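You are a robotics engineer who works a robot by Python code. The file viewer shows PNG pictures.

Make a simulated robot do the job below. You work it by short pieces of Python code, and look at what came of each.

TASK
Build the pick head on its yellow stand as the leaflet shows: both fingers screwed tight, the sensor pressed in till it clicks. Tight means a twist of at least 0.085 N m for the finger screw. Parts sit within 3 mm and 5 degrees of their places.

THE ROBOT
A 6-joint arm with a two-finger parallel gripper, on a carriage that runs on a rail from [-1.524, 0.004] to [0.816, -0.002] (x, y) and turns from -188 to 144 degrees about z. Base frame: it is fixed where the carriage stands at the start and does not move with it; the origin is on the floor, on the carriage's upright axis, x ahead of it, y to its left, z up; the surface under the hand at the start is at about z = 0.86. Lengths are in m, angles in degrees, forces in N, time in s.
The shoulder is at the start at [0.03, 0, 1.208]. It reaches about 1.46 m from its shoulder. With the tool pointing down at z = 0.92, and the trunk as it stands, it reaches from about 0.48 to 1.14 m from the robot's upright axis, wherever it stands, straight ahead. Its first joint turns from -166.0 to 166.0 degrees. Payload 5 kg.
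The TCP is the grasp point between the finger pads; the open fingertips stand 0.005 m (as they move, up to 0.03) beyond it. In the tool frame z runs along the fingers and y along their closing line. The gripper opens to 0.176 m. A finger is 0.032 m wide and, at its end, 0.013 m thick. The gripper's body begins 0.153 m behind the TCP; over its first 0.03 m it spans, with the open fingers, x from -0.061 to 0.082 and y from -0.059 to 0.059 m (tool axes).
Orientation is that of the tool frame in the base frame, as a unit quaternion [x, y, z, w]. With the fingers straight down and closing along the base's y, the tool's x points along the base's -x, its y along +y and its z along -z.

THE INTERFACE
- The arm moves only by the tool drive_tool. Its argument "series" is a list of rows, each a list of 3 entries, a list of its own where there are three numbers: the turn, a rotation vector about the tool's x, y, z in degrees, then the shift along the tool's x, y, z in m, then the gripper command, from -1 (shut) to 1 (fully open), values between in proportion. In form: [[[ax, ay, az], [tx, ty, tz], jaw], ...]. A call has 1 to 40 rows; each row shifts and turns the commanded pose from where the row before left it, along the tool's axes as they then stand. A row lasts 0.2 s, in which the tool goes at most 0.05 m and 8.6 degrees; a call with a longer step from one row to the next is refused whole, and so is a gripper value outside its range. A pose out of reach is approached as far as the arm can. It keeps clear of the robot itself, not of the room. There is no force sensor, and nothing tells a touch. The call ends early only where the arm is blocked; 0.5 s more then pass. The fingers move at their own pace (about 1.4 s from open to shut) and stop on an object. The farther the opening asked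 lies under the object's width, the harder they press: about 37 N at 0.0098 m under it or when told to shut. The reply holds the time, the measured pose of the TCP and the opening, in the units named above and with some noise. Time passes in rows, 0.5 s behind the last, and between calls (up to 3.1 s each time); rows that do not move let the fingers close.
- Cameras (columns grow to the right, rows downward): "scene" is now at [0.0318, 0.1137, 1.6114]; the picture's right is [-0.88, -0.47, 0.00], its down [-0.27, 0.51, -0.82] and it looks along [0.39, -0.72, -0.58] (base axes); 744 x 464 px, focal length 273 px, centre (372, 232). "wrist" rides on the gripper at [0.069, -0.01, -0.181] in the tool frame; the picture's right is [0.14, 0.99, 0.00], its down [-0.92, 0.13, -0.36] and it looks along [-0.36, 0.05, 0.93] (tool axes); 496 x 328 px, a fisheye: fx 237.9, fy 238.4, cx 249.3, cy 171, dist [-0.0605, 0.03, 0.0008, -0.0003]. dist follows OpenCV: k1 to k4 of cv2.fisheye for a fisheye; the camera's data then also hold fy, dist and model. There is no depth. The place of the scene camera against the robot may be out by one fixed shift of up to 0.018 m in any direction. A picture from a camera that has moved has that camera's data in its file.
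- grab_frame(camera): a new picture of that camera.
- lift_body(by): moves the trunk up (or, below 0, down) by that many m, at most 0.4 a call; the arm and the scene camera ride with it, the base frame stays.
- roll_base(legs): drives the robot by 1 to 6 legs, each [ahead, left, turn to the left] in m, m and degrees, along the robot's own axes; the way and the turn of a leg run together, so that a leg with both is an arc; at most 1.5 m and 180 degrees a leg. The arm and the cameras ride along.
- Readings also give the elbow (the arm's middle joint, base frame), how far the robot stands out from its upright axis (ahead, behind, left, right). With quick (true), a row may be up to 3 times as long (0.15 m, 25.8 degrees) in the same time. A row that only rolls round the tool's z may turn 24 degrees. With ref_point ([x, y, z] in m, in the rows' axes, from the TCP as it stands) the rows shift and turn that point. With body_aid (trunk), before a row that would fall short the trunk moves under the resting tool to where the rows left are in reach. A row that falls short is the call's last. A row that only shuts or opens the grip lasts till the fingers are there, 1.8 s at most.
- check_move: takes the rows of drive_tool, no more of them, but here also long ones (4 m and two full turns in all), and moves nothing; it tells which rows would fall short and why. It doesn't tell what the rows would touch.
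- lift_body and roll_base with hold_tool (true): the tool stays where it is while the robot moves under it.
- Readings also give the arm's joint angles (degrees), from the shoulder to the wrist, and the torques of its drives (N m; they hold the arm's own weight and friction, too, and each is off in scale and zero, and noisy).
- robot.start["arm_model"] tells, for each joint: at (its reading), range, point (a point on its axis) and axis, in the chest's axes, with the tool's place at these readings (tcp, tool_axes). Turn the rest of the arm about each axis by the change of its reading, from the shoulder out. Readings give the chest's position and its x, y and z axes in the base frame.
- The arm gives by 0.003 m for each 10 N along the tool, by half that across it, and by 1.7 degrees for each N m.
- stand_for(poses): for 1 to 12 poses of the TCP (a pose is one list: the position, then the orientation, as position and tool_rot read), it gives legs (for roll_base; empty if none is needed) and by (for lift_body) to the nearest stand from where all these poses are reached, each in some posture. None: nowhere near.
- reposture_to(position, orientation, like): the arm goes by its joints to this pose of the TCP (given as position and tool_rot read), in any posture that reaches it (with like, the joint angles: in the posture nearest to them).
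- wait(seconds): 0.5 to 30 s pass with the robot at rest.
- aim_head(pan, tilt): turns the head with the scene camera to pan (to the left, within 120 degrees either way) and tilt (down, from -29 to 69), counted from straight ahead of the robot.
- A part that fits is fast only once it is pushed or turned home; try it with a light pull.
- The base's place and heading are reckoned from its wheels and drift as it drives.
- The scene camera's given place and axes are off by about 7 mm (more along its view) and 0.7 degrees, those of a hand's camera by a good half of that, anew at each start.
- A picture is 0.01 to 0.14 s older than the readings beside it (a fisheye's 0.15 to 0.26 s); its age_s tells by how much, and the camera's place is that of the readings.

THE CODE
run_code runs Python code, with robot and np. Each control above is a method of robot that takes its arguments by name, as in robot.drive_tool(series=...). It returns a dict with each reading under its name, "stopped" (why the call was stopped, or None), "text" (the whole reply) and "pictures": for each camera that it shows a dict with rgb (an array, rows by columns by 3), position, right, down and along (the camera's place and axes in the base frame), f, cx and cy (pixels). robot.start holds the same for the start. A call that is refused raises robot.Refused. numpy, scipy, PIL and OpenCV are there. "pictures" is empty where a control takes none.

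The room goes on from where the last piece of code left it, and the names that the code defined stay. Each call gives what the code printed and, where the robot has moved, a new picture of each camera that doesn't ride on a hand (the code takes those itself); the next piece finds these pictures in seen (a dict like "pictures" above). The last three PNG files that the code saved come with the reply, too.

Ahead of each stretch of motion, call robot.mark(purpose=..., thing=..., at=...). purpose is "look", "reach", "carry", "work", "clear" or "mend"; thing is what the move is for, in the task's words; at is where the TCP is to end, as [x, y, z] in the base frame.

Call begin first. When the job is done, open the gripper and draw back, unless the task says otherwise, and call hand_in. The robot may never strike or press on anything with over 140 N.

Request:
begin()

```text
The code runs in /workdir/runs/start0.
t: 0.0
position: [0.6086, -0.4689, 1.1938]
tool_rot: [-0.001, 1.0, 0.0, 0.0]
finger_gap: 0.1758
joint angles: [39.0, 27.2, 0.0, 98.6, 0.0, 54.2, -39.0]
joint torques: [-1.77, -46.97, 3.97, -18.63, 0.46, -0.59, -0.65]
elbow: [0.2937, -0.2112, 1.7656]
trunk travel left (down, up): [-0.175, 0.175]
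robot x, y, heading: [0.0005, 0.0013, 0.1]
stands out: [1.046, 1.755, 0.343, 0.589]
chest position: [0.0002, -0.0004, 1.2083]
chest axes: [[1.0, 0.0, 0.0], [0.0, 1.0, 0.0], [0.0, 0.0, 1.0]]
head pan, tilt: [-61.7, 35.2]
at 0 s; pictures: scene
```

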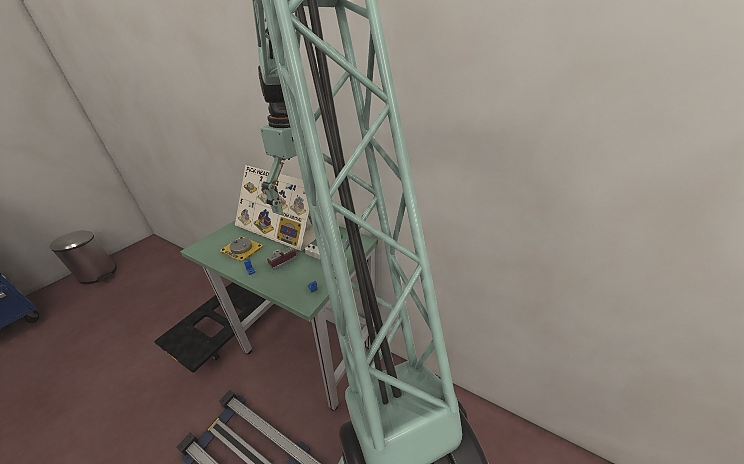

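```python
import numpy as np, cv2
from PIL import Image
print({k:(v if k!='pictures' else None) for k,v in robot.start.items()})
def save(p,name,s=1,crop=None):
    im=p['rgb'] if isinstance(p,dict) else p
    if crop: im=im[crop[1]:crop[3],crop[0]:crop[2]]
    im=cv2.resize(im,None,fx=s,fy=s,interpolation=cv2.INTER_CUBIC)
    Image.fromarray(im).save(name)
r=robot.grab_frame(camera='wrist')
print(r['text'])
w=r['pictures']['wrist']
print({k:v for k,v in w.items() if k!='rgb'})
save(w,'w.png',3)
r=robot.grab_frame(camera='scene')
s=r['pictures']['scene']
print({k:v for k,v in s.items() if k!='rgb'})
save(s,'s.png',6,(170,140,390,330))
```

```text
{'stopped': None, 'text': 't: 0.0\nposition: [0.6086, -0.4689, 1.1938]\ntool_rot: [-0.001, 1.0, 0.0, 0.0]\nfinger_gap: 0.1758\njoint angles: [39.0, 27.2, 0.0, 98.6, 0.0, 54.2, -39.0]\njoint torques: [-1.77, -46.97, 3.97, -18.63, 0.46, -0.59, -0.65]\nelbow: [0.2937, -0.2112, 1.7656]\ntrunk travel left (down, up): [-0.175, 0.175]\nrobot x, y, heading: [0.0005, 0.0013, 0.1]\nstands out: [1.046, 1.755, 0.343, 0.589]\nchest position: [0.0002, -0.0004, 1.2083]\nchest axes: [[1.0, 0.0, 0.0], [0.0, 1.0, 0.0], [0.0, 0.0, 1.0]]\nhead pan, tilt: [-61.7, 35.2]', 't': 0.0, 'position': [0.6086, -0.4689, 1.1938], 'tool_rot': [-0.001, 1.0, 0.0, 0.0], 'finger_gap': 0.1758, 'joint angles': [39.0, 27.2, 0.0, 98.6, 0.0, 54.2, -39.0], 'joint torques': [-1.77, -46.97, 3.97, -18.63, 0.46, -0.59, -0.65], 'elbow': [0.2937, -0.2112, 1.7656], 'trunk travel left (down, up)': [-0.175, 0.175], 'robot x, y, heading': [0.0005, 0.0013, 0.1], 'stands out': [1.046, 1.755, 0.343, 0.589], 'chest position': [0.0002, -0.0004, 1.2083], 'chest axes': [[1.0, 0.0, 0.0], [0.0, 1.0, 0.0], [0.0, 0.0, 1.0]], 'head pan, tilt': [-61.7, 35.2], 'pictures': None, 'arm_model': {'at':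 [39.0, 27.2, 0.0, 98.6, 0.0, 54.2, -39.0], 'range': [[-164.0, 164.0], [-84.0, 118.0], [0.0, 0.0], [2.0, 147.0], [-164.0, 164.0], [-115.0, 115.0], [-172.0, 172.0]], 'point': [[0.03, 0.0, -0.178], [0.03, 0.0, 0.0], [0.0992, -0.0561, 0.1733], [0.2919, -0.2121, 0.5572], [0.4072, -0.3055, 0.5056], [0.6088, -0.4688, 0.3185], [0.6088, -0.4688, 0.2485]], 'axis': [[0.0, 0.0, -1.0], [0.6294, 0.7771, 0.0], [0.0, 0.0, 0.0], [0.6294, 0.7771, 0.0], [0.6303, -0.5104, -0.585], [0.6293, 0.7771, -0.0001], [-0.0001, 0.0, -1.0]], 'slides': [False, False, False, False, False, False, False], 'tcp': [0.6088, -0.4688, -0.0145], 'tool_axes': [[-1.0, 0.0, 0.0001], [0.0, 1.0, 0.0], [-0.0001, 0.0, -1.0]]}}
taken
{'position': array([ 0.5393, -0.4775,  1.3737]), 'right': array([-0.1387,  0.9903, -0.0016]), 'down': array([0.9232, 0.1299, 0.3615]), 'along': array([ 0.3582,  0.0487, -0.9324]), 'f': 237.9, 'cx': 249.3, 'cy': 171.0, 'fy': 238.4, 'dist': array([-0.0605,  0.03  ,  0.0008, -0.0003]), 'model': 'fisheye', 'age_s': 0.221}
{'position': array([0.0318, 0.1137, 1.6114]), 'right': array([-0.8806, -0.4738,  0.    ]), 'down': array([-0.2733,  0.5081, -0.8168]), 'along': array([ 0.387 , -0.7193, -0.5769]), 'f': 273.0, 'cx': 372.0, 'cy': 232.0, 'age_s': 0.028}
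at 0 s; pictures: w.png, s.png
```

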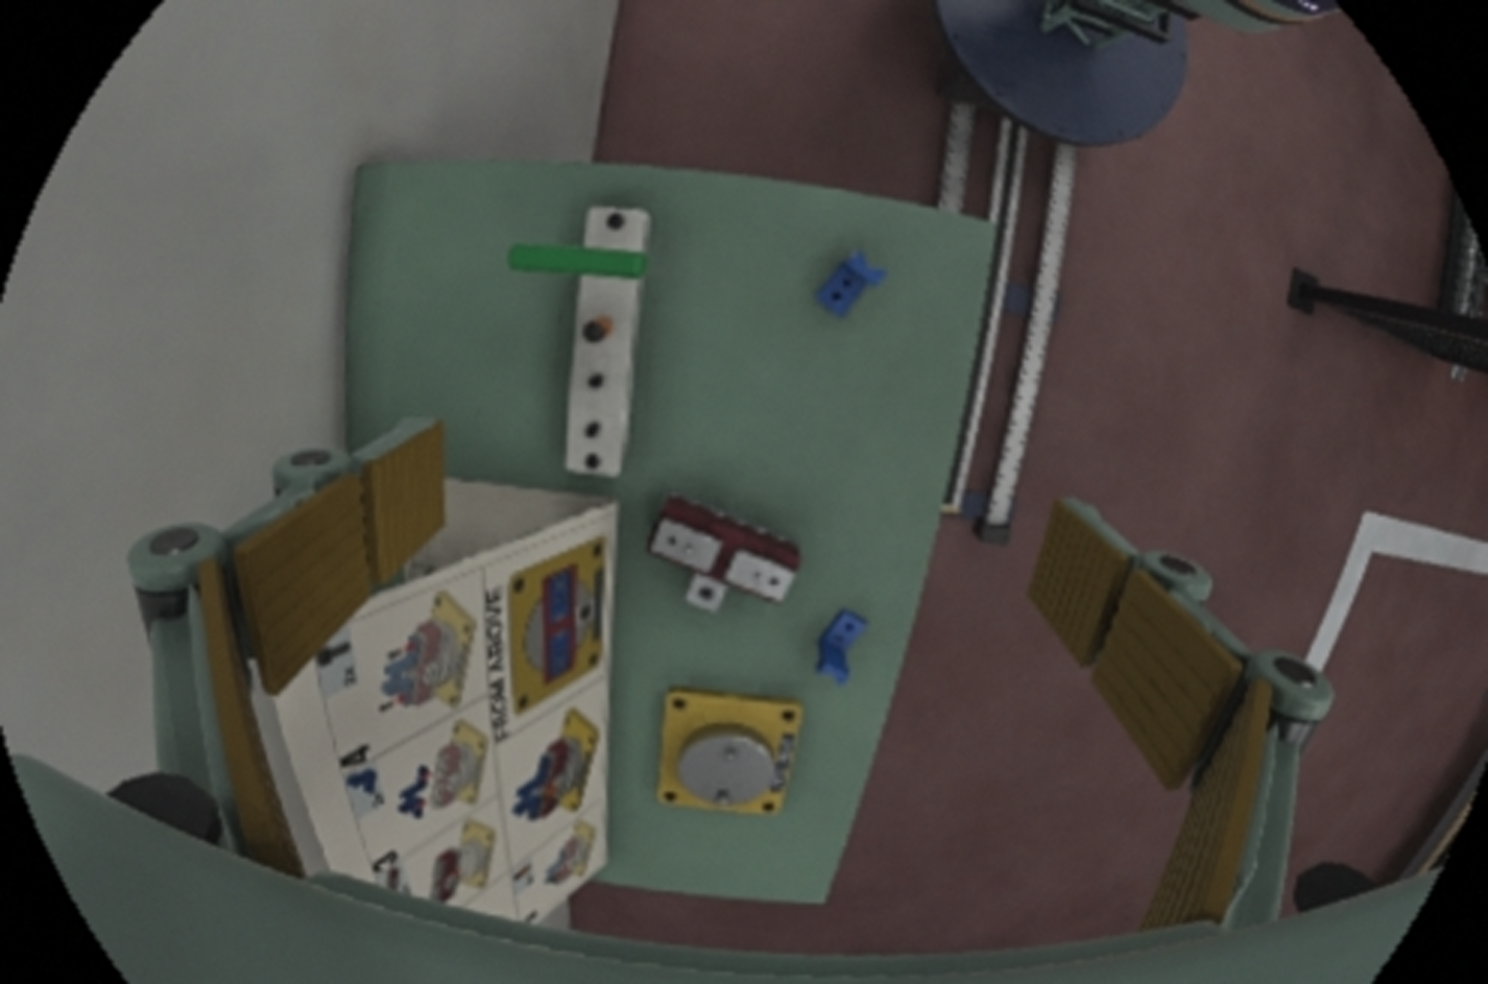

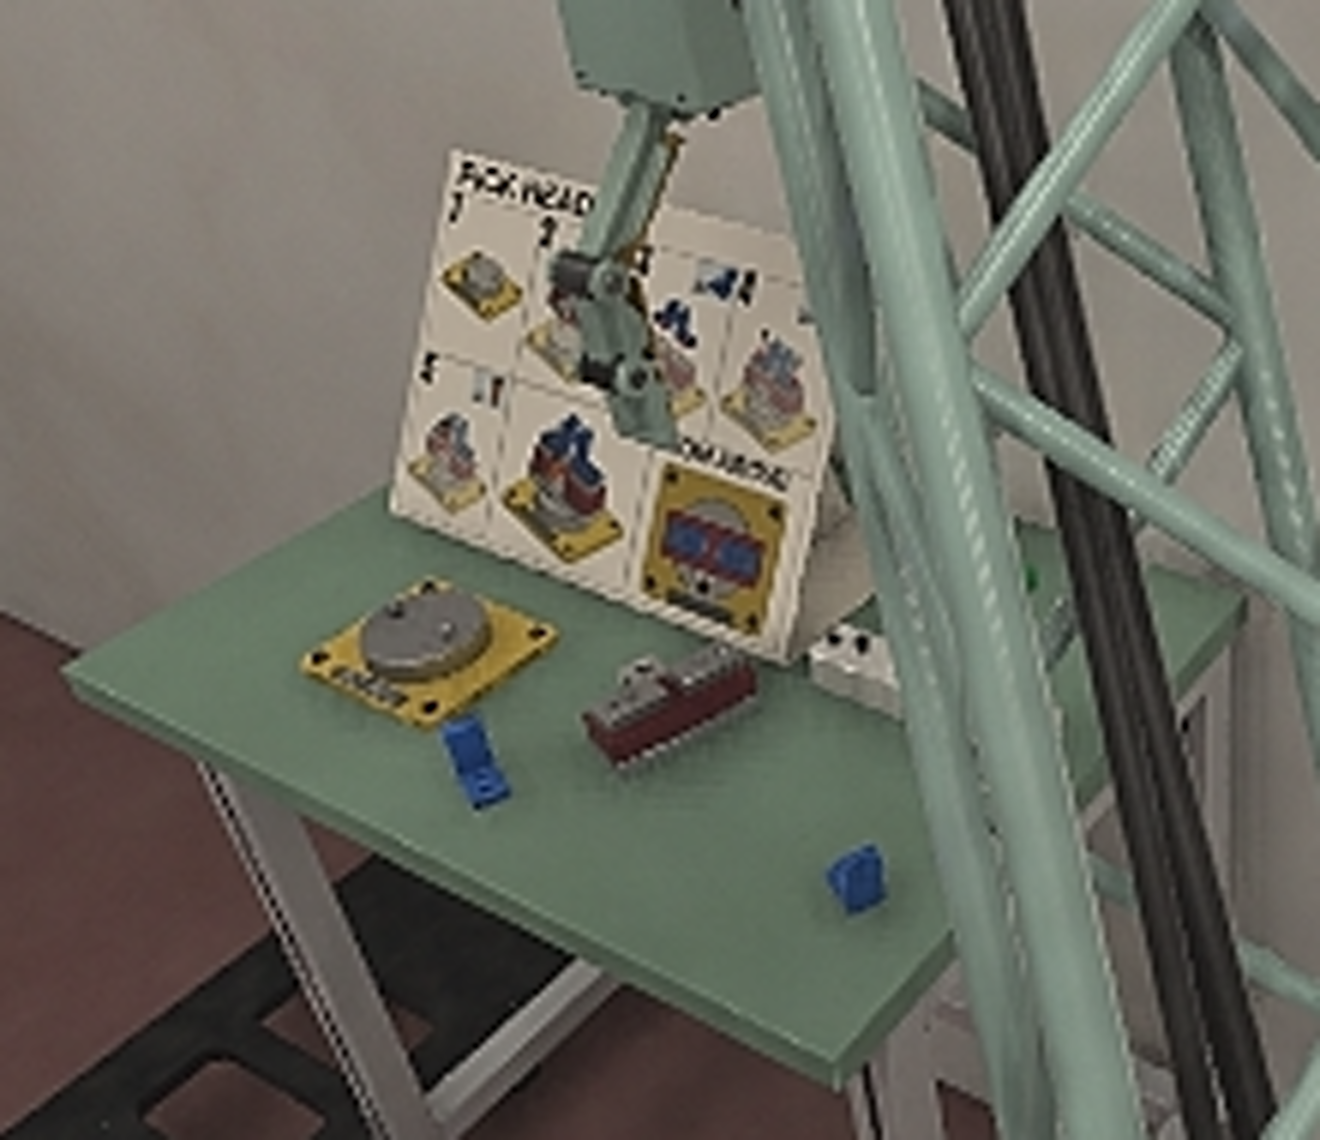

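```python
from scipy.spatial.transform import Rotation as Rot
def cam_R(c): return np.stack([c['right'],c['down'],c['along']],1)
def proj(c,P):
    P=np.asarray(P,float); sh=P.shape[:-1]
    q=(P.reshape(-1,3)-c['position'])@cam_R(c)
    if c.get('model')=='fisheye':
        r=np.hypot(q[:,0],q[:,1])+1e-12; th=np.arctan2(r,q[:,2]); k=c['dist']
        td=th*(1+k[0]*th**2+k[1]*th**4+k[2]*th**6+k[3]*th**8)
        u=c['f']*td*q[:,0]/r+c['cx']; v=c['fy']*td*q[:,1]/r+c['cy']
    else:
        u=c['f']*q[:,0]/q[:,2]+c['cx']; v=c['f']*q[:,1]/q[:,2]+c['cy']
    return np.stack([u,v],-1).reshape(sh+(2,))
def ray(c,uv):
    u,v=uv
    if c.get('model')=='fisheye':
        x=(u-c['cx'])/c['f']; y=(v-c['cy'])/c['fy']; td=np.hypot(x,y)+1e-12; k=c['dist']; th=td
        for i in range(20):
            th=td/(1+k[0]*th**2+k[1]*th**4+k[2]*th**6+k[3]*th**8)
        d=np.array([np.sin(th)*x/td,np.sin(th)*y/td,np.cos(th)])
    else:
        d=np.array([(u-c['cx'])/c['f'],(v-c['cy'])/c['f'],1.]); d/=np.linalg.norm(d)
    return cam_R(c)@d
def onz(c,uv,z):
    d=ray(c,uv); return c['position']+d*(z-c['position'][2])/d[2]
def avg(cam,n=12):
    ps=[robot.grab_frame(camera=cam)['pictures'][cam] for i in range(n)]
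    c=dict(ps[0]); c['rgb']=np.mean([p['rgb'].astype(np.float32) for p in ps],0)
    for k in ['position','right','down','along']: c[k]=np.mean([p[k] for p in ps],0)
    U,S,Vt=np.linalg.svd(cam_R(c)); R=U@Vt; c['right'],c['down'],c['along']=R.T
    return c
def u8(im,gain=1): return np.clip(im*gain,0,255).astype(np.uint8)
def rect(c,o,ex,ey,w,h,res):
    # plane picture: centre o, ex to right, ey down
    nx=int(round(w/res)); ny=int(round(h/res))
    a=(np.arange(nx)-nx/2)*res; b=(np.arange(ny)-ny/2)*res
    P=np.asarray(o)+a[None,:,None]*np.asarray(ex,float)+b[:,None,None]*np.asarray(ey,float)
    uv=proj(c,P).astype(np.float32)
    return cv2.remap(c['rgb'].astype(np.float32),uv[...,0],uv[...,1],cv2.INTER_CUBIC)
import time
t=time.time()
W0=avg('wrist',16); S0=avg('scene',16)
print(time.time()-t)
for n,uv in dict(stand=(728/3,760/3),body=(725/3,550/3),f1=(843/3,640/3),f2=(845/3,285/3),rack0=(615/3,221/3),rack1=(592/3,461/3),tc1=(995/3,222/3),tc2=(825/3,903/3),tc3=(360/3,165/3),leaf=(615/3,503/3)).items():
    print(n,onz(W0,uv,0.86).round(3))
Image.fromarray(u8(rect(W0,[0.62,-0.52,0.86],[-1,0,0],[0,1,0],0.8,0.6,0.0006),1.5)).save('w.png')
save(u8(S0['rgb'],1.3),'s.png',10,(225,158,320,260))
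```

```text
11.44632077217102
stand [ 0.986 -0.435  0.86 ]
body [ 0.77  -0.464  0.86 ]
f1 [ 0.839 -0.355  0.86 ]
f2 [ 0.554 -0.406  0.86 ]
rack0 [ 0.528 -0.576  0.86 ]
rack1 [ 0.711 -0.575  0.86 ]
tc1 [ 0.483 -0.302  0.86 ]
tc2 [ 1.204 -0.295  0.86 ]
tc3 [ 0.487 -0.796  0.86 ]
leaf [ 0.743 -0.554  0.86 ]
at 0 s; pictures: w.png, s.png
```

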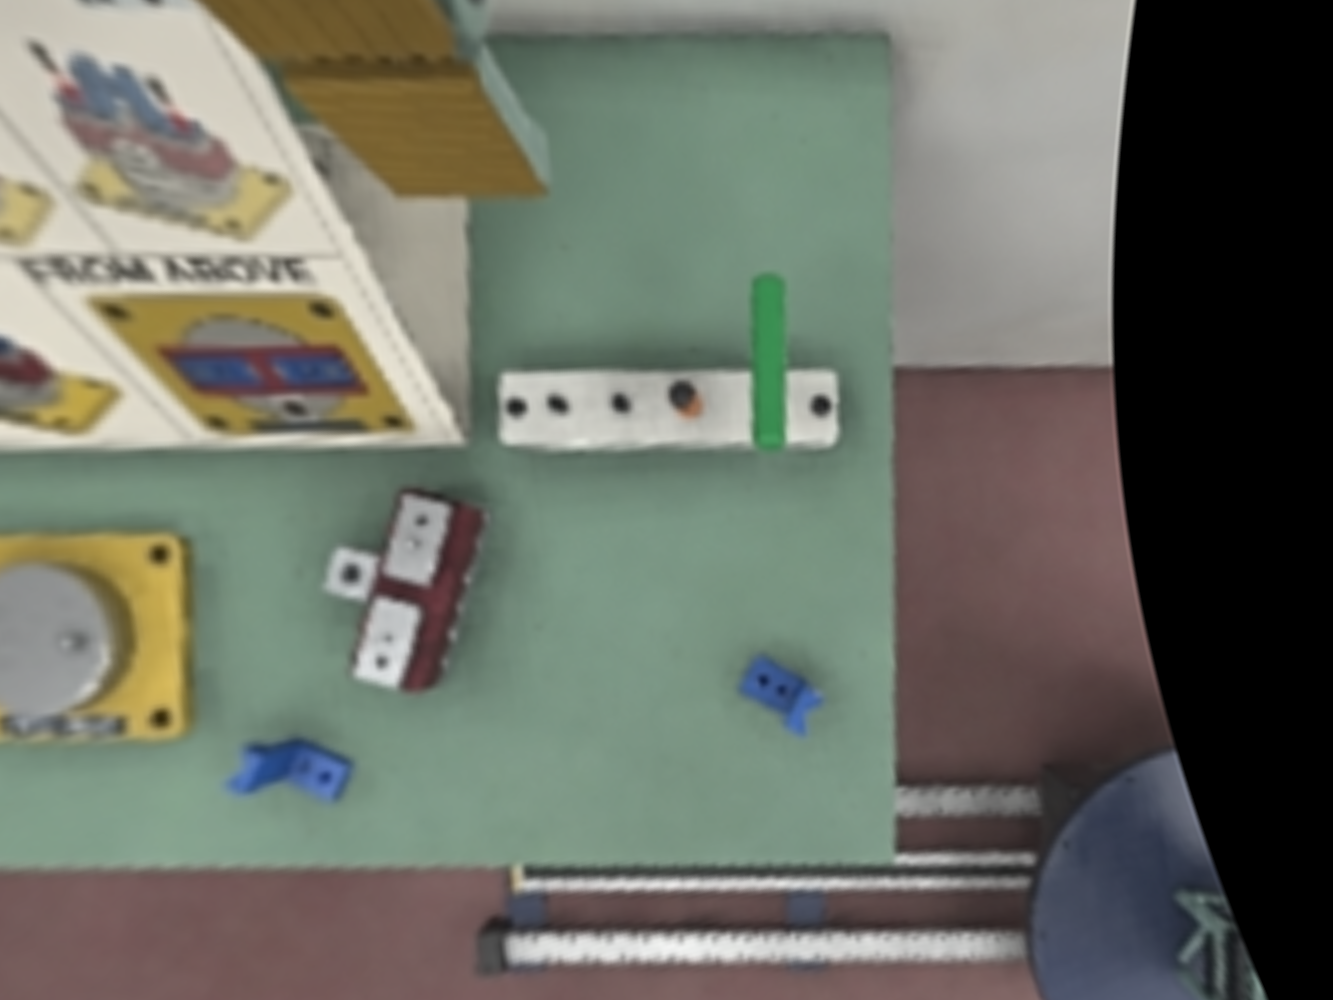

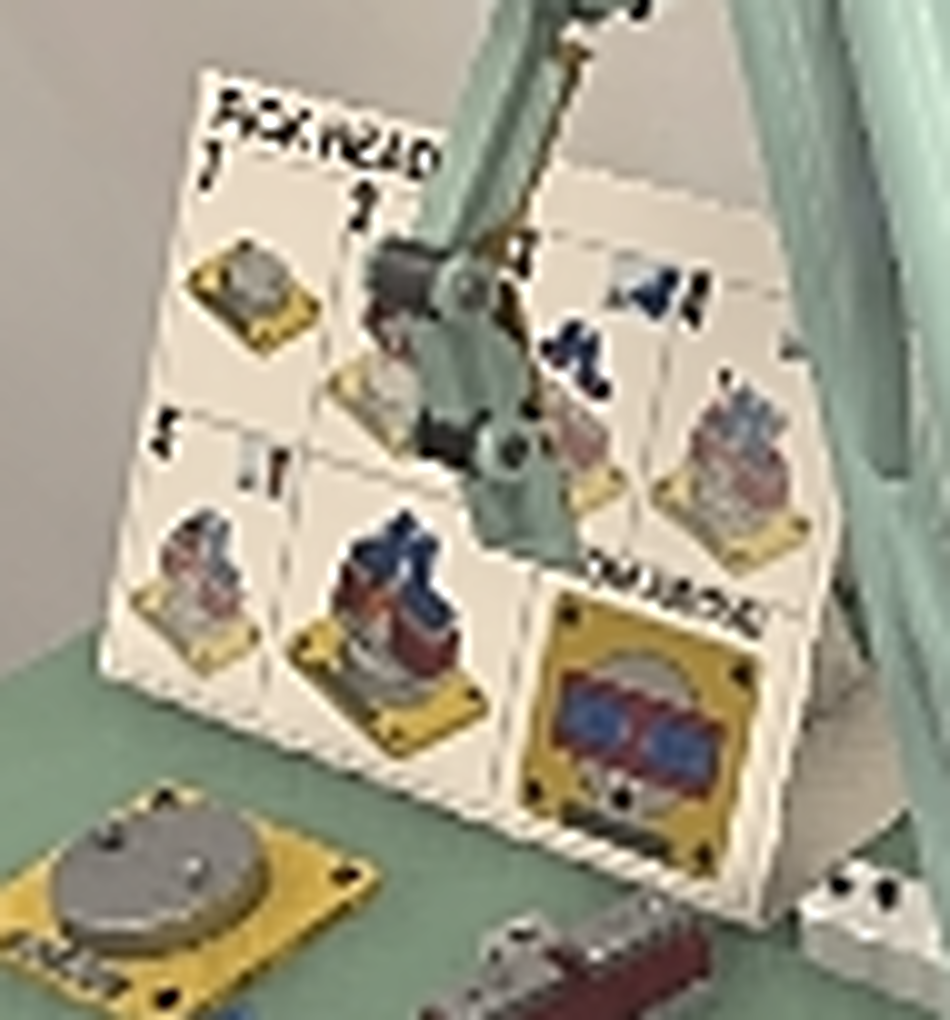

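```python
def tri(obs):
    A=np.zeros((3,3)); b=np.zeros(3)
    for c,uv in obs:
        d=ray(c,uv); M=np.eye(3)-np.outer(d,d); A+=M; b+=M@c['position']
    P=np.linalg.solve(A,b)
    return P,[np.round(proj(c,P)-uv,1).tolist() for c,uv in obs]
def sp(x,y): return (170+(x+.5)/6-.5,140+(y+.5)/6-.5)
def wp(x,y): return ((x+.5)/3-.5,(y+.5)/3-.5)
for n,a,b in [('tc1',(995,222),(835,1062)),('tc2',(825,903),(63,670)),('tc3',(360,165),(1245,597)),('leafBR',(615,503),(788,662)),('leafBL',(607,862),(390,512)),('bolt',(679,704),(538,632)),('bolt',(791,715),(429,706)),('bolt',(768,806),(319,657))]:
    P,e=tri([(W0,wp(*a)),(S0,sp(*b))]); print(n,P.round(3),e)
# leaflet top left, on plane x=const
d=ray(S0,sp(450,150)); 
for x in (1.10,1.12,1.14): print(S0['position']+d*(x-S0['position'][0])/d[0])
print(robot.stand_for(poses=[[0.986,-0.435,1.1,0,1,0,0],[0.554,-0.406,0.87,0,1,0,0]]) )
```

```text
tc1 [ 0.486 -0.299  0.859] [[1.1, 2.0], [1.6, -0.1]]
tc2 [ 1.194 -0.299  0.865] [[-0.0, -0.2], [-0.2, -0.1]]
tc3 [ 0.489 -0.794  0.857] [[1.5, 1.1], [0.8, -0.6]]
leafBR [ 0.741 -0.554  0.863] [[0.1, 0.2], [0.1, 0.0]]
leafBL [ 1.154 -0.548  0.868] [[-0.0, -0.3], [-0.2, -0.1]]
bolt [ 0.917 -0.487  0.872] [[0.1, 0.3], [0.2, 0.1]]
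bolt [ 0.913 -0.388  0.876] [[0.2, 0.7], [0.4, 0.2]]
bolt [ 1.032 -0.39   0.872] [[0.1, 0.4], [0.3, 0.2]]
[ 1.1        -0.65596939  1.14833689]
[ 1.12       -0.67037997  1.13966692]
[ 1.14       -0.68479056  1.13099695]
{'stopped': None, 'text': 'legs: [[0.2279, -0.0007, 0.0]]\nby: 0.0', 'legs': [[0.2279, -0.0007, 0.0]], 'by': 0.0, 'pictures': {}}
at 0 s; pictures: scene
```

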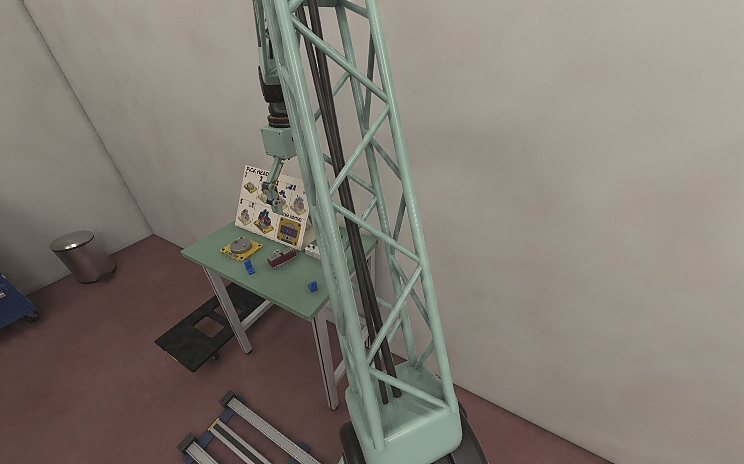

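```python
robot.mark(purpose='reach',thing='red body of the pick head',at=[0.83,-0.469,1.194])
r=robot.roll_base(legs=[[0.22,0,0]])
print(r['text'])
last=r
W1=avg('wrist',12); S1=avg('scene',8)
save(u8(W1['rgb'],1.4),'w.png',3)
ld=np.array([0,0.5,-0.866])
lo=np.array([0.95,-0.553,0.862])-ld*0.15
Image.fromarray(np.vstack([u8(rect(c,lo,[-1,0,0],ld,0.46,0.33,0.0004),1.4) for c in (W1,S1)])).save('l.png')
```

```text
t: 1.9
position: [0.8294, -0.4692, 1.1941]
tool_rot: [-0.002, 1.0, 0.0, 0.0]
finger_gap: 0.1754
joint angles: [39.0, 27.2, 0.0, 98.6, -0.1, 54.2, -39.0]
joint torques: [-1.91, -46.7, 1.94, -19.62, 0.55, -0.91, -0.63]
elbow: [0.5112, -0.2137, 1.7658]
trunk travel left (down, up): [-0.175, 0.175]
robot x, y, heading: [0.2212, -0.0003, 0.0]
stands out: [0.827, 1.975, 0.342, 0.589]
chest position: [0.22, -0.0005, 1.2083]
chest axes: [[1.0, 0.002, -0.0001], [-0.002, 1.0, 0.0001], [0.0001, -0.0001, 1.0]]
head pan, tilt: [-61.7, 35.2]
at 2 s; pictures: scene, w.png, l.png
```

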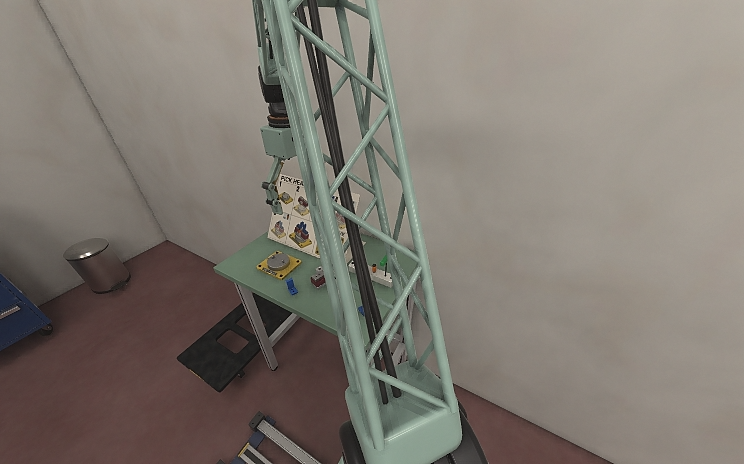

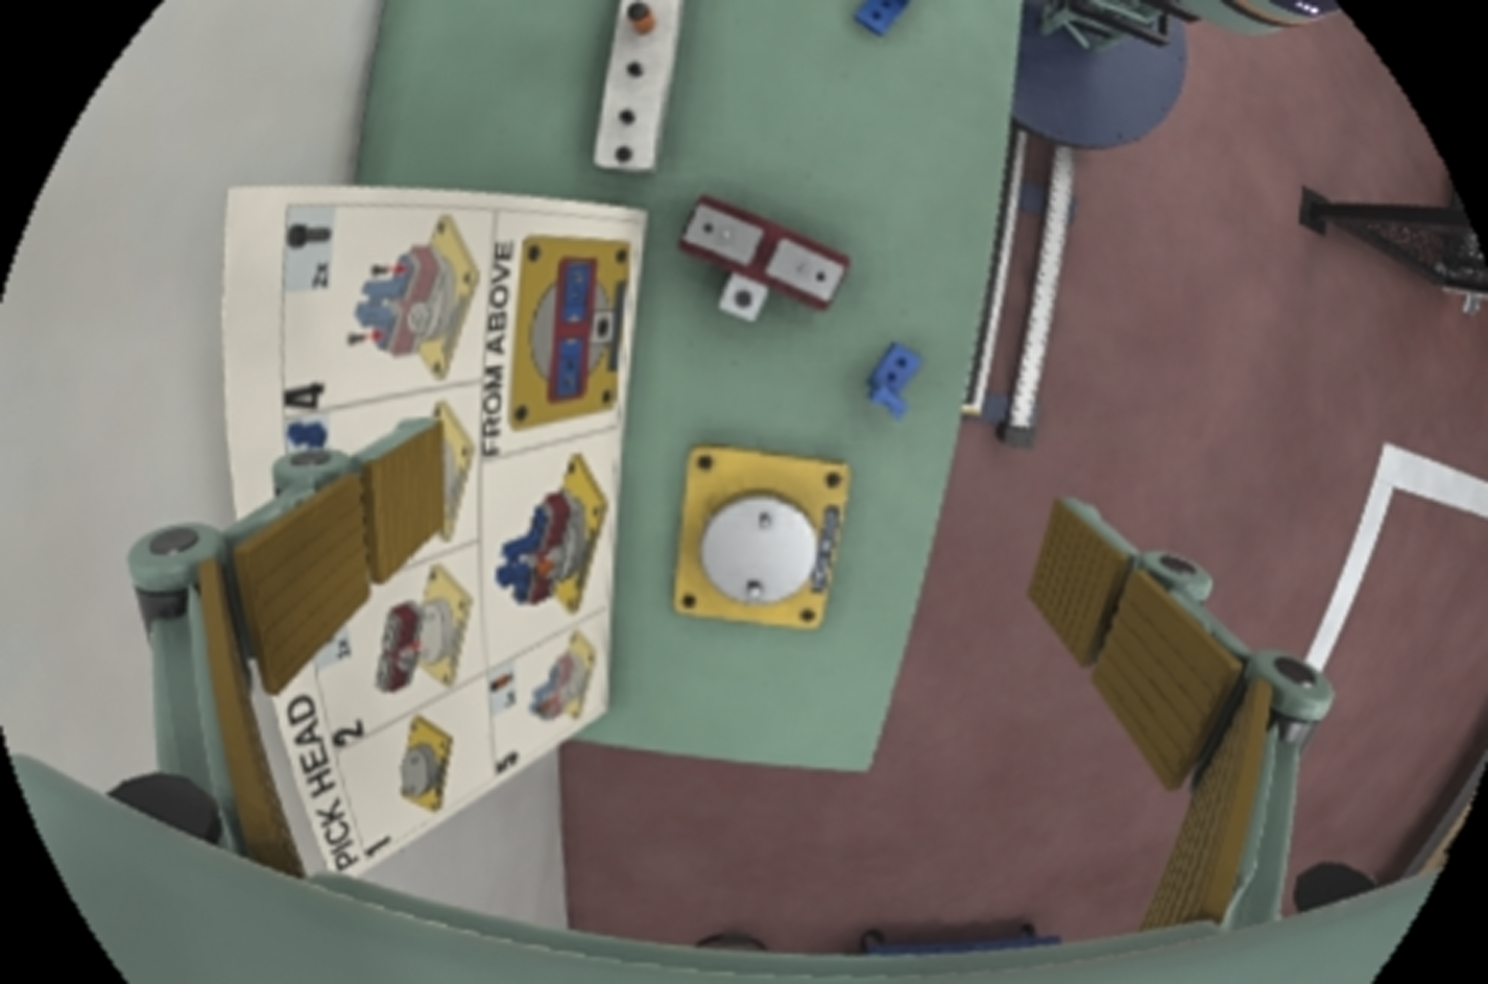

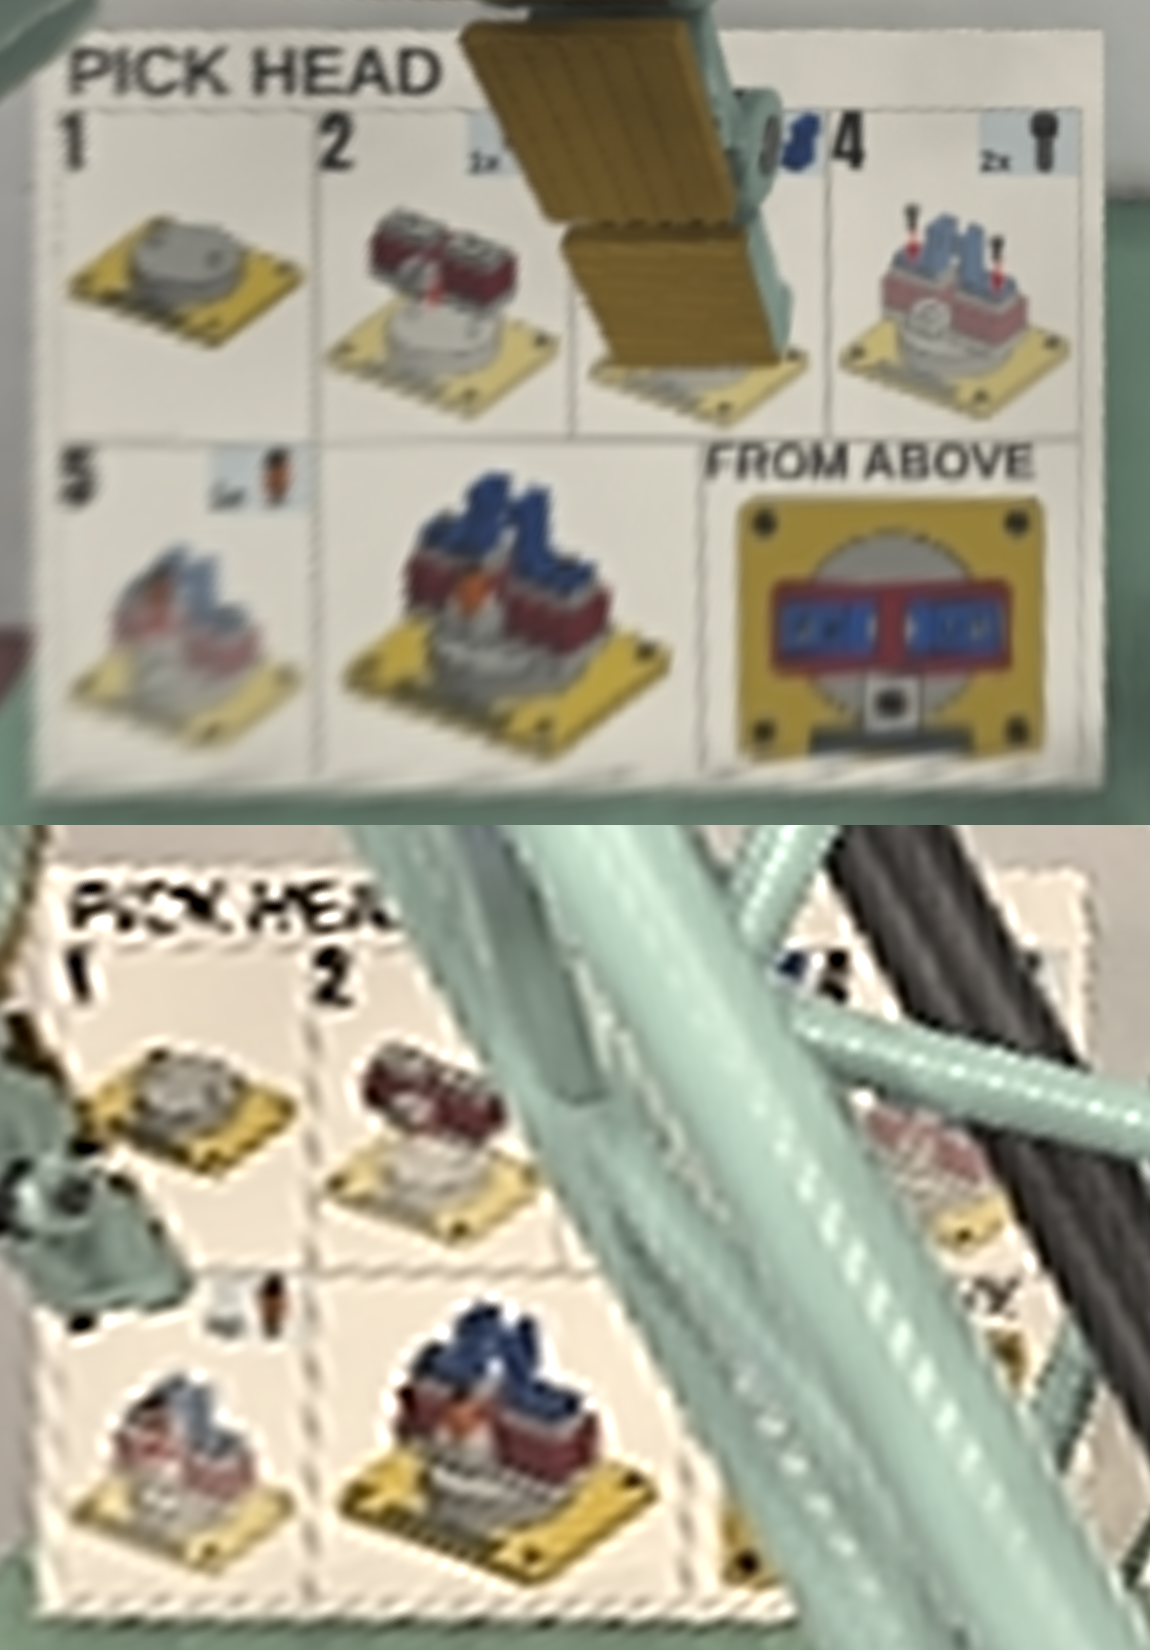

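```python
from PIL import ImageDraw
def top(c,ctr,z,w=0.16,res=0.0002,gain=1.4,grid=0.01,h=None):
    # top view: right=+x, up=+y
    h=h or w
    im=Image.fromarray(u8(rect(c,[ctr[0],ctr[1],z],[1,0,0],[0,-1,0],w,h,res),gain))
    d=ImageDraw.Draw(im); nx,ny=im.size
    if grid:
        for x in np.arange(np.ceil((ctr[0]-w/2)/grid),np.floor((ctr[0]+w/2)/grid)+1)*grid:
            u=(x-ctr[0])/res+nx/2; d.line([u,0,u,8],fill=(255,255,0)); d.text((u+2,8),'%d'%round(x*1000),fill=(255,255,0))
            for y in np.arange(np.ceil((ctr[1]-h/2)/grid),np.floor((ctr[1]+h/2)/grid)+1)*grid:
                v=-(y-ctr[1])/res+ny/2; d.point([u,v],fill=(255,0,255)); d.point([u+1,v],fill=(255,0,255)); d.point([u,v+1],fill=(255,0,255))
        for y in np.arange(np.ceil((ctr[1]-h/2)/grid),np.floor((ctr[1]+h/2)/grid)+1)*grid:
            v=-(y-ctr[1])/res+ny/2; d.line([0,v,8,v],fill=(255,255,0)); d.text((10,v-5),'%d'%round(y*1000),fill=(255,255,0))
    return np.array(im)
def put(ims,name,rows=1):
    n=len(ims)//rows
    Image.fromarray(np.vstack([np.hstack(ims[i*n:(i+1)*n]) for i in range(rows)])).save(name)
put([top(c,[0.775,-0.465],0.90,0.15) for c in (W0,W1)],'a.png')
put([top(c,[0.975,-0.44],0.885,0.15) for c in (W0,W1)],'b.png')
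ps=[robot.grab_frame(camera='wrist') for i in range(8)]
print(ps[0].keys())
for p in ps: c=p['pictures']['wrist']; print(c['position'],c['right'],c['along'])
```

```text
dict_keys(['stopped', 'text', 'taken', 'pictures'])
[ 0.7596 -0.4772  1.3741] [-1.391e-01  9.902e-01 -3.000e-04] [ 0.3592  0.0502 -0.9319]
[ 0.7596 -0.4772  1.3741] [-1.391e-01  9.902e-01 -3.000e-04] [ 0.3592  0.0502 -0.9319]
[ 0.7596 -0.4772  1.3741] [-1.391e-01  9.902e-01 -3.000e-04] [ 0.3592  0.0502 -0.9319]
[ 0.7596 -0.4772  1.3741] [-1.391e-01  9.902e-01 -3.000e-04] [ 0.3592  0.0502 -0.9319]
[ 0.7596 -0.4772  1.3741] [-1.391e-01  9.902e-01 -3.000e-04] [ 0.3592  0.0502 -0.9319]
[ 0.7596 -0.4772  1.3741] [-1.391e-01  9.902e-01 -3.000e-04] [ 0.3592  0.0502 -0.9319]
[ 0.7596 -0.4772  1.3741] [-1.391e-01  9.902e-01 -3.000e-04] [ 0.3592  0.0502 -0.9319]
[ 0.7596 -0.4772  1.3741] [-1.391e-01  9.902e-01 -3.000e-04] [ 0.3592  0.0502 -0.9319]
at 2 s; pictures: a.png, b.png
```

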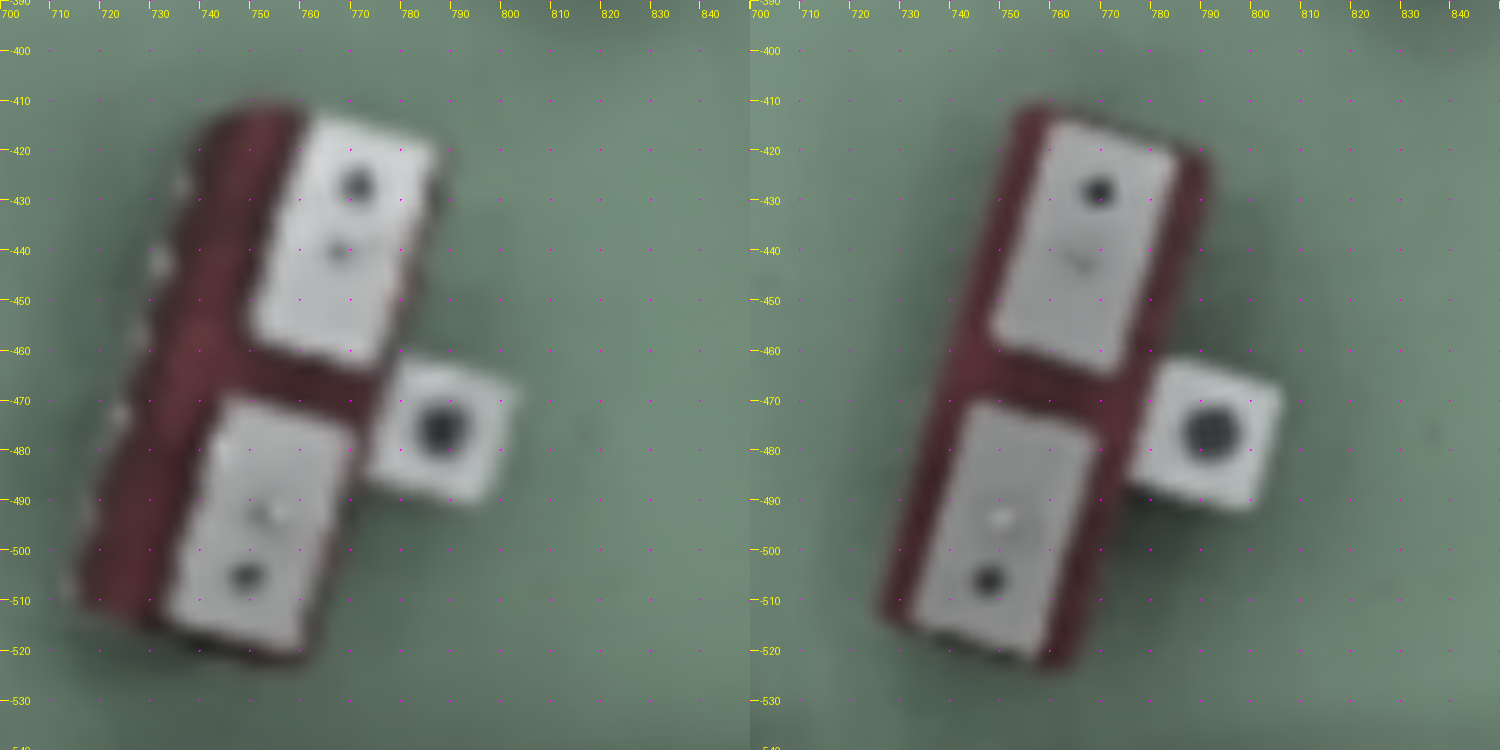

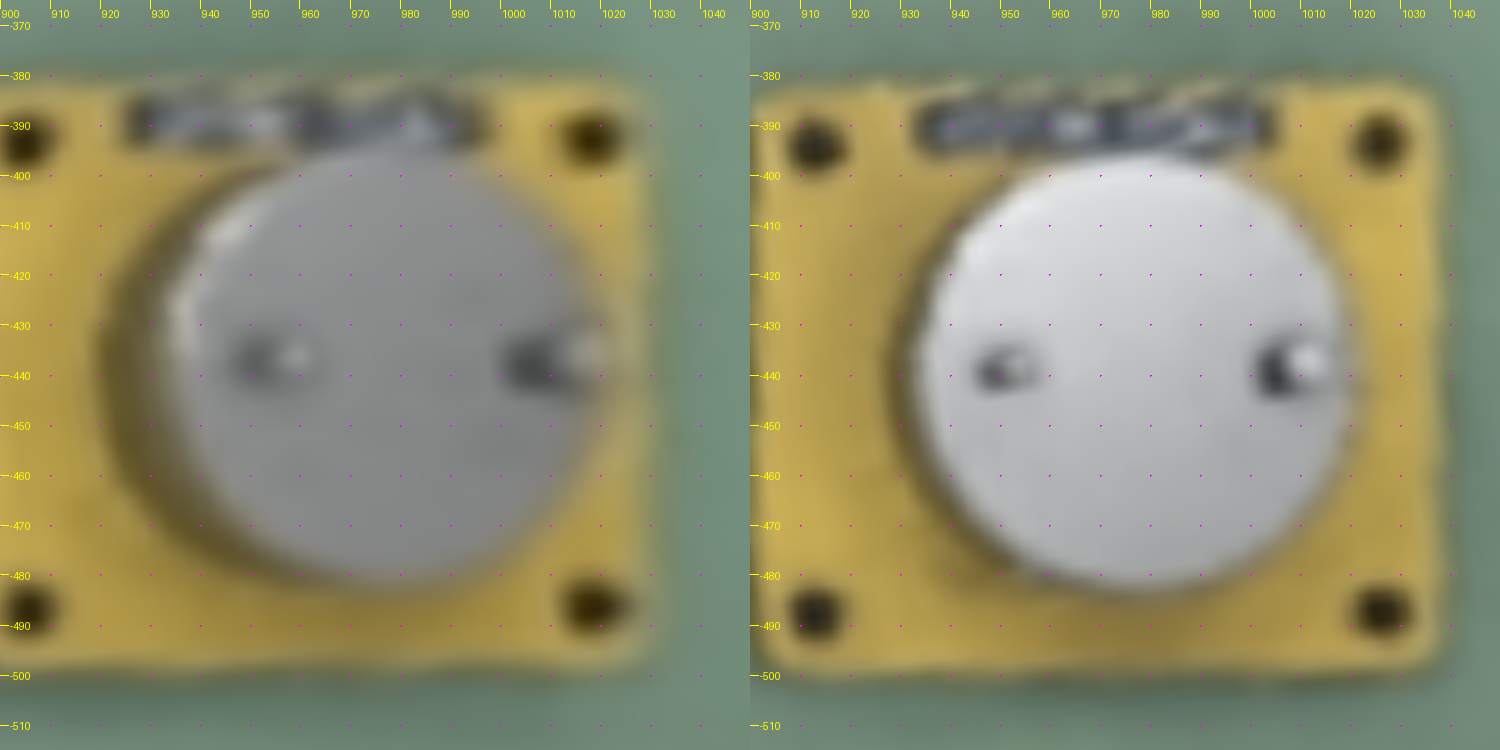

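```python
from scipy.spatial.transform import Slerp
def Rdown(psi):
    a=np.radians(psi); x=np.array([np.cos(a),np.sin(a),0]); z=np.array([0,0,-1.]); return np.stack([x,np.cross(z,x),z],1)
def jaw_of(g): return float(np.clip(g/0.088-1,-1,1))
def meas(r): return np.array(r['position']),Rot.from_quat(r['tool_rot']).as_matrix()
def psi_of(R): return np.degrees(np.arctan2(R[1,0],R[0,0]))
ST=dict(p=np.array([0.8288,-0.4688,1.1938]),psi=180.,R=Rdown(180.),g=0.176)
LOG=[]
def plan(wps,v=0.035,w=8.0,hold=0):
    """wps: list of (pos,psi,gap); smooth time law over the whole polyline"""
    P=[ST['p']]+[np.array(a[0],float) for a in wps]; A=[ST['psi']]+[a[1] for a in wps]; G=[ST['g']]+[a[2] for a in wps]
    L=[0]
    for i in range(1,len(P)):
        vi=wps[i-1][3] if len(wps[i-1])>3 else v
        L.append(L[-1]+max(np.linalg.norm(P[i]-P[i-1])/vi,abs(A[i]-A[i-1])/w,1e-3))
    T=L[-1]; ramp=min(2.,T/2); n=int(np.ceil(T+ramp)); 
    tt=np.arange(1,n+1)*(T+ramp)/n
    s=np.where(tt<ramp,tt**2/(2*ramp),np.where(tt<T,tt-ramp/2,T-(T+ramp-tt)**2/(2*ramp)))
    P=np.array(P)
    out=[(np.array([np.interp(x,L,P[:,k]) for k in range(3)]),np.interp(x,L,A),np.interp(x,L,G)) for x in s]
    out[-1]=(P[-1],A[-1],G[-1])
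    return out+[out[-1]]*hold
def to_rows(pts):
    p,R=ST['p'],ST['R']; rows=[]
    for q,a,g in pts:
        Rn=Rdown(a) if np.isscalar(a) else a
        rv=Rot.from_matrix(R.T@Rn).as_rotvec(degrees=True)
        rows.append([rv.round(5).tolist(),(R.T@(q-p)).round(7).tolist(),jaw_of(g)]); p,R=q,Rn
    return rows
def run(pts,quiet=False):
    global last
    while pts:
        seg,pts=pts[:40],pts[40:]
        r=robot.drive_tool(series=to_rows(seg)); last=r
        q,a,g=seg[-1]; ST.update(p=np.array(q),psi=a,R=Rdown(a),g=g)
        p,R=meas(r); LOG.append((dict(ST),{k:v for k,v in r.items() if k!='pictures'}))
        e=Rot.from_matrix(R@ST['R'].T).as_rotvec(degrees=True)
        if not quiet or r['stopped']: print('t',r['t'],'pos',p,'err mm',((p-ST['p'])*1000).round(1),'rot err',e.round(2),'gap',r['finger_gap'],'J',r['joint angles'],'tq',r['joint torques'],'stopped',r['stopped'])
        if r['stopped']: print(r['text']); break
    return r
def go(wps,**k): return run(plan(wps,**k))
V={}
def look(name,n=10):
    c=avg('wrist',n); c['tp'],c['tR']=meas(last); c['cmd']=dict(ST); c['gap']=last['finger_gap']; c['read']={k:v for k,v in last.items() if k!='pictures'}; V[name]=c
    return c
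W0['tp'],W0['tR']=meas(robot.start); W1['tp'],W1['tR']=meas(last); V['W0']=W0; V['W1']=W1
for c in (W0,W1): print(c['tR'].T@(c['position']-c['tp']),(c['tR'].T@cam_R(c)).round(4).T)
pts=plan([([0.759,-0.467,0.985],164.2,0.128)])
print(len(pts)); print(robot.check_move(series=to_rows(pts))['text'])
robot.mark(purpose='reach',thing='red body of the pick head',at=[0.759,-0.467,0.895])
r=run(pts); print(r['text'])
c=look('b1'); save(u8(c['rgb'],1.4),'w.png',3)
print(c['tR'].T@(c['position']-c['tp']),(c['tR'].T@cam_R(c)).round(4).T)
```

```text
[ 0.06931706 -0.00846138 -0.1799    ] [[ 0.1367  0.9906  0.0016]
 [-0.9235  0.1281 -0.3615]
 [-0.3583  0.048   0.9324]]
[ 0.06983144 -0.00772074 -0.18      ] [[ 1.352e-01  9.908e-01  3.000e-04]
 [-9.233e-01  1.261e-01 -3.627e-01]
 [-3.594e-01  4.880e-02  9.319e-01]]
9
every row is in reach
t 4.7 pos [ 0.7599 -0.4679  0.985 ] err mm [ 0.9 -0.9  0. ] rot err [0.24 0.08 0.29] gap 0.1273 J [42.7, 36.3, 0.0, 114.1, 0.1, 29.8, -27.1] tq [-1.95, -50.03, 2.84, -10.33, 0.55, -1.02, -0.61] stopped None
t: 4.7
position: [0.7599, -0.4679, 0.985]
tool_rot: [0.135, 0.991, 0.002, -0.001]
finger_gap: 0.1273
joint angles: [42.7, 36.3, 0.0, 114.1, 0.1, 29.8, -27.1]
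joint torques: [-1.95, -50.03, 2.84, -10.33, 0.55, -1.02, -0.61]
elbow: [0.5618, -0.2837, 1.7054]
joints allow a turn about the tool's z of: [200.0, -140.0]
trunk travel left (down, up): [-0.175, 0.175]
robot x, y, heading: [0.2186, -0.0008, -0.2]
stands out: [0.826, 1.975, 0.343, 0.562]
chest position: [0.2211, -0.0013, 1.208]
chest axes: [[1.0, 0.0019, 0.0], [-0.0019, 1.0, 0.0], [0.0, 0.0, 1.0]]
head pan, tilt: [-61.7, 35.2]
[ 0.07063054 -0.00823251 -0.17955412] [[ 0.1369  0.9906  0.0013]
 [-0.9232  0.128  -0.3623]
 [-0.359   0.0484  0.9321]]
at 5 s; pictures: scene, w.png
```

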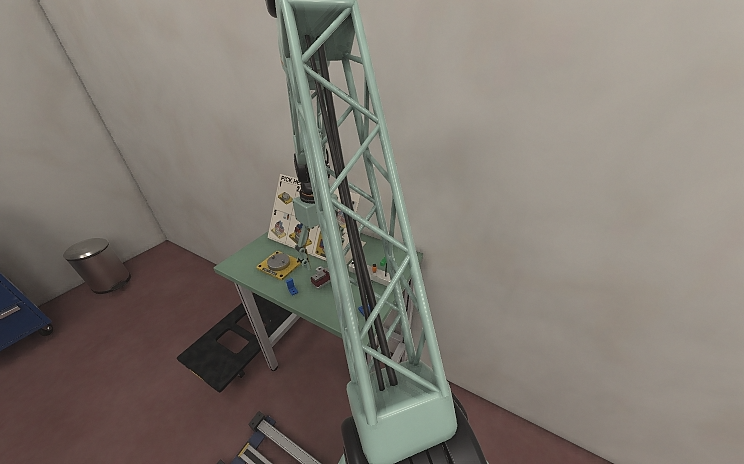

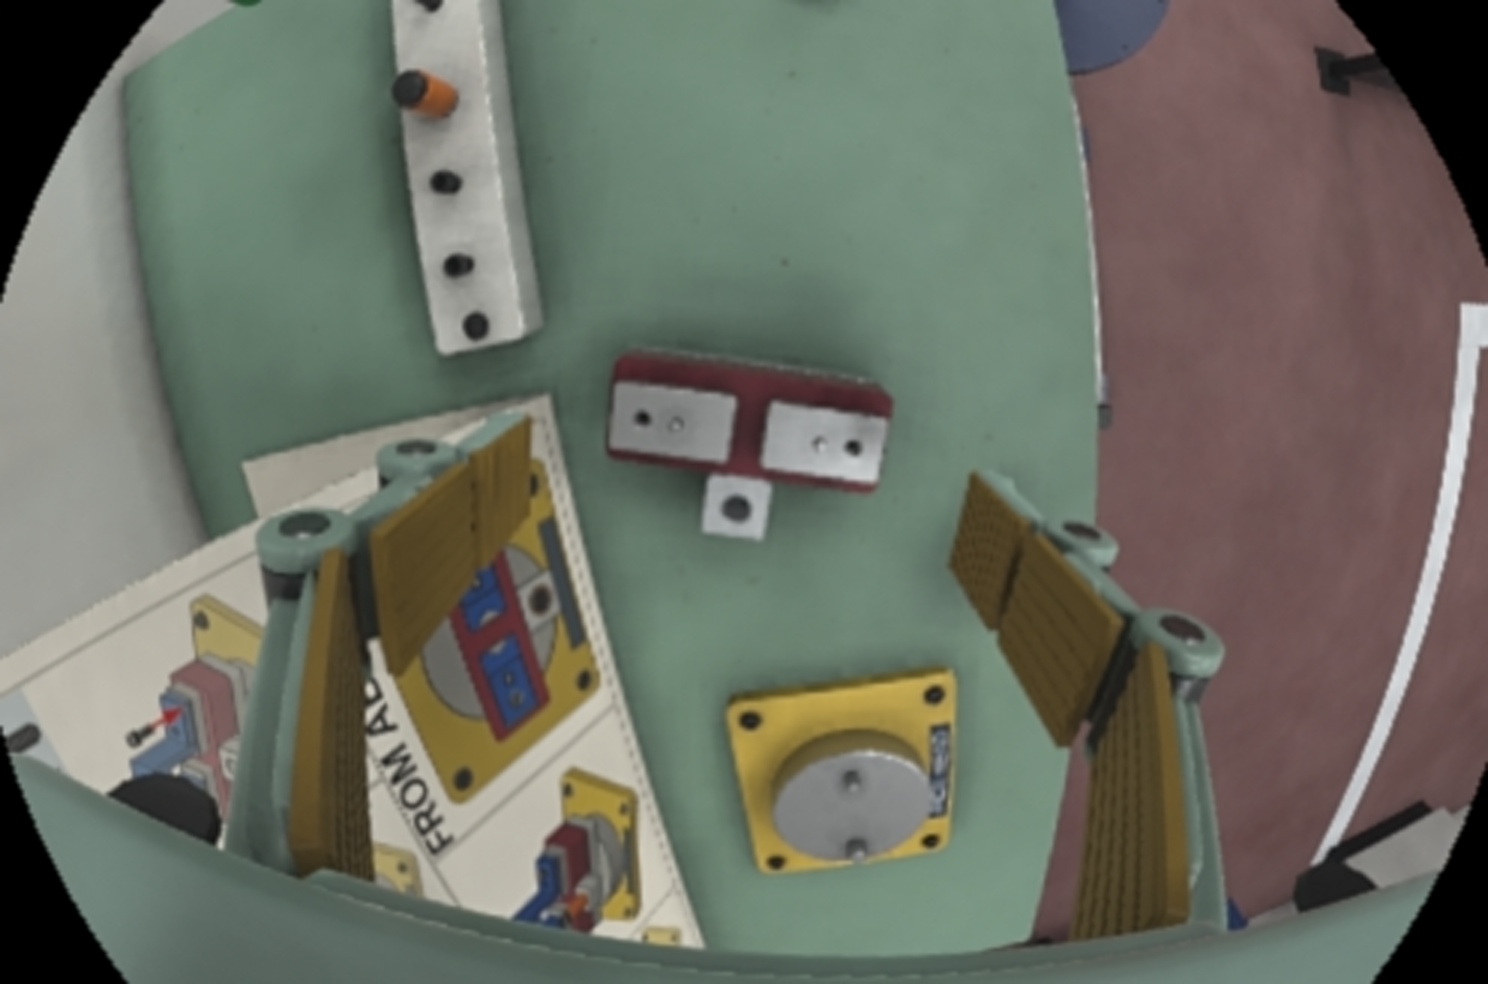

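```python
for i in range(3):
    r=robot.wait(seconds=0.5); c=robot.grab_frame(camera='wrist')['pictures']['wrist']
    print(r['position'],r['tool_rot'],r['finger_gap'],r['joint angles'],r['joint torques'],c['position'],c['right'],c['along'])
def zoom(c,uv,h=24,s=14,gain=1.6,marks=()):
    u0,v0=int(round(uv[0]))-h,int(round(uv[1]))-h
    M=np.array([[1/s,0,u0],[0,1/s,v0]],float)
    im=cv2.warpAffine(c['rgb'].astype(np.float32),M,(2*h*s,2*h*s),flags=cv2.INTER_CUBIC|cv2.WARP_INVERSE_MAP)
    im=Image.fromarray(u8(im,gain)); d=ImageDraw.Draw(im)
    for k in range(2*h):
        if (u0+k)%5==0: d.line([k*s,0,k*s,8],fill=(255,255,0)); d.text((k*s+2,8),str(u0+k),fill=(255,255,0))
        if (v0+k)%5==0: d.line([0,k*s,8,k*s],fill=(255,255,0)); d.text((10,k*s-5),str(v0+k),fill=(255,255,0))
    for a in range(2*h):
        for b in range(2*h):
            if (u0+a)%5==0 and (v0+b)%5==0: d.ellipse([a*s-1,b*s-1,a*s+1,b*s+1],fill=(255,0,255))
    for m in marks:
        x,y=(m[0]-u0)*s,(m[1]-v0)*s; d.line([x-5,y,x+5,y],fill=(0,255,255)); d.line([x,y-5,x,y+5],fill=(0,255,255))
    return np.array(im)
put([zoom(V['W1'],(140,160),30,12),zoom(V['W1'],(355,185),30,12),zoom(V['b1'],(168,158),30,12),zoom(V['b1'],(328,178),30,12)],'a.png',2)
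```

```text
[0.7598, -0.468, 0.9851] [0.135, 0.991, 0.002, 0.0] 0.1273 [42.7, 36.3, 0.0, 114.1, 0.2, 29.8, -27.1] [-1.46, -49.59, 1.56, -12.22, 0.74, -0.73, -0.68] [ 0.6897 -0.4577  1.1647] [0.1331 0.9911 0.0025] [ 0.358  -0.0457 -0.9327]
[0.7598, -0.468, 0.9852] [0.135, 0.991, 0.002, 0.0] 0.1273 [42.7, 36.3, 0.0, 114.1, 0.2, 29.8, -27.1] [-1.72, -50.46, 3.17, -11.39, 0.59, -0.73, -0.52] [ 0.6898 -0.4577  1.1647] [0.1331 0.9911 0.0025] [ 0.358  -0.0457 -0.9326]
[0.7598, -0.4679, 0.9852] [0.135, 0.991, 0.002, 0.0] 0.1273 [42.7, 36.3, 0.0, 114.1, 0.2, 29.8, -27.1] [-0.27, -49.94, 2.27, -12.52, 0.48, -0.88, -0.57] [ 0.6898 -0.4576  1.1647] [0.1331 0.9911 0.0025] [ 0.358  -0.0457 -0.9327]
at 6 s; pictures: scene, a.png
```

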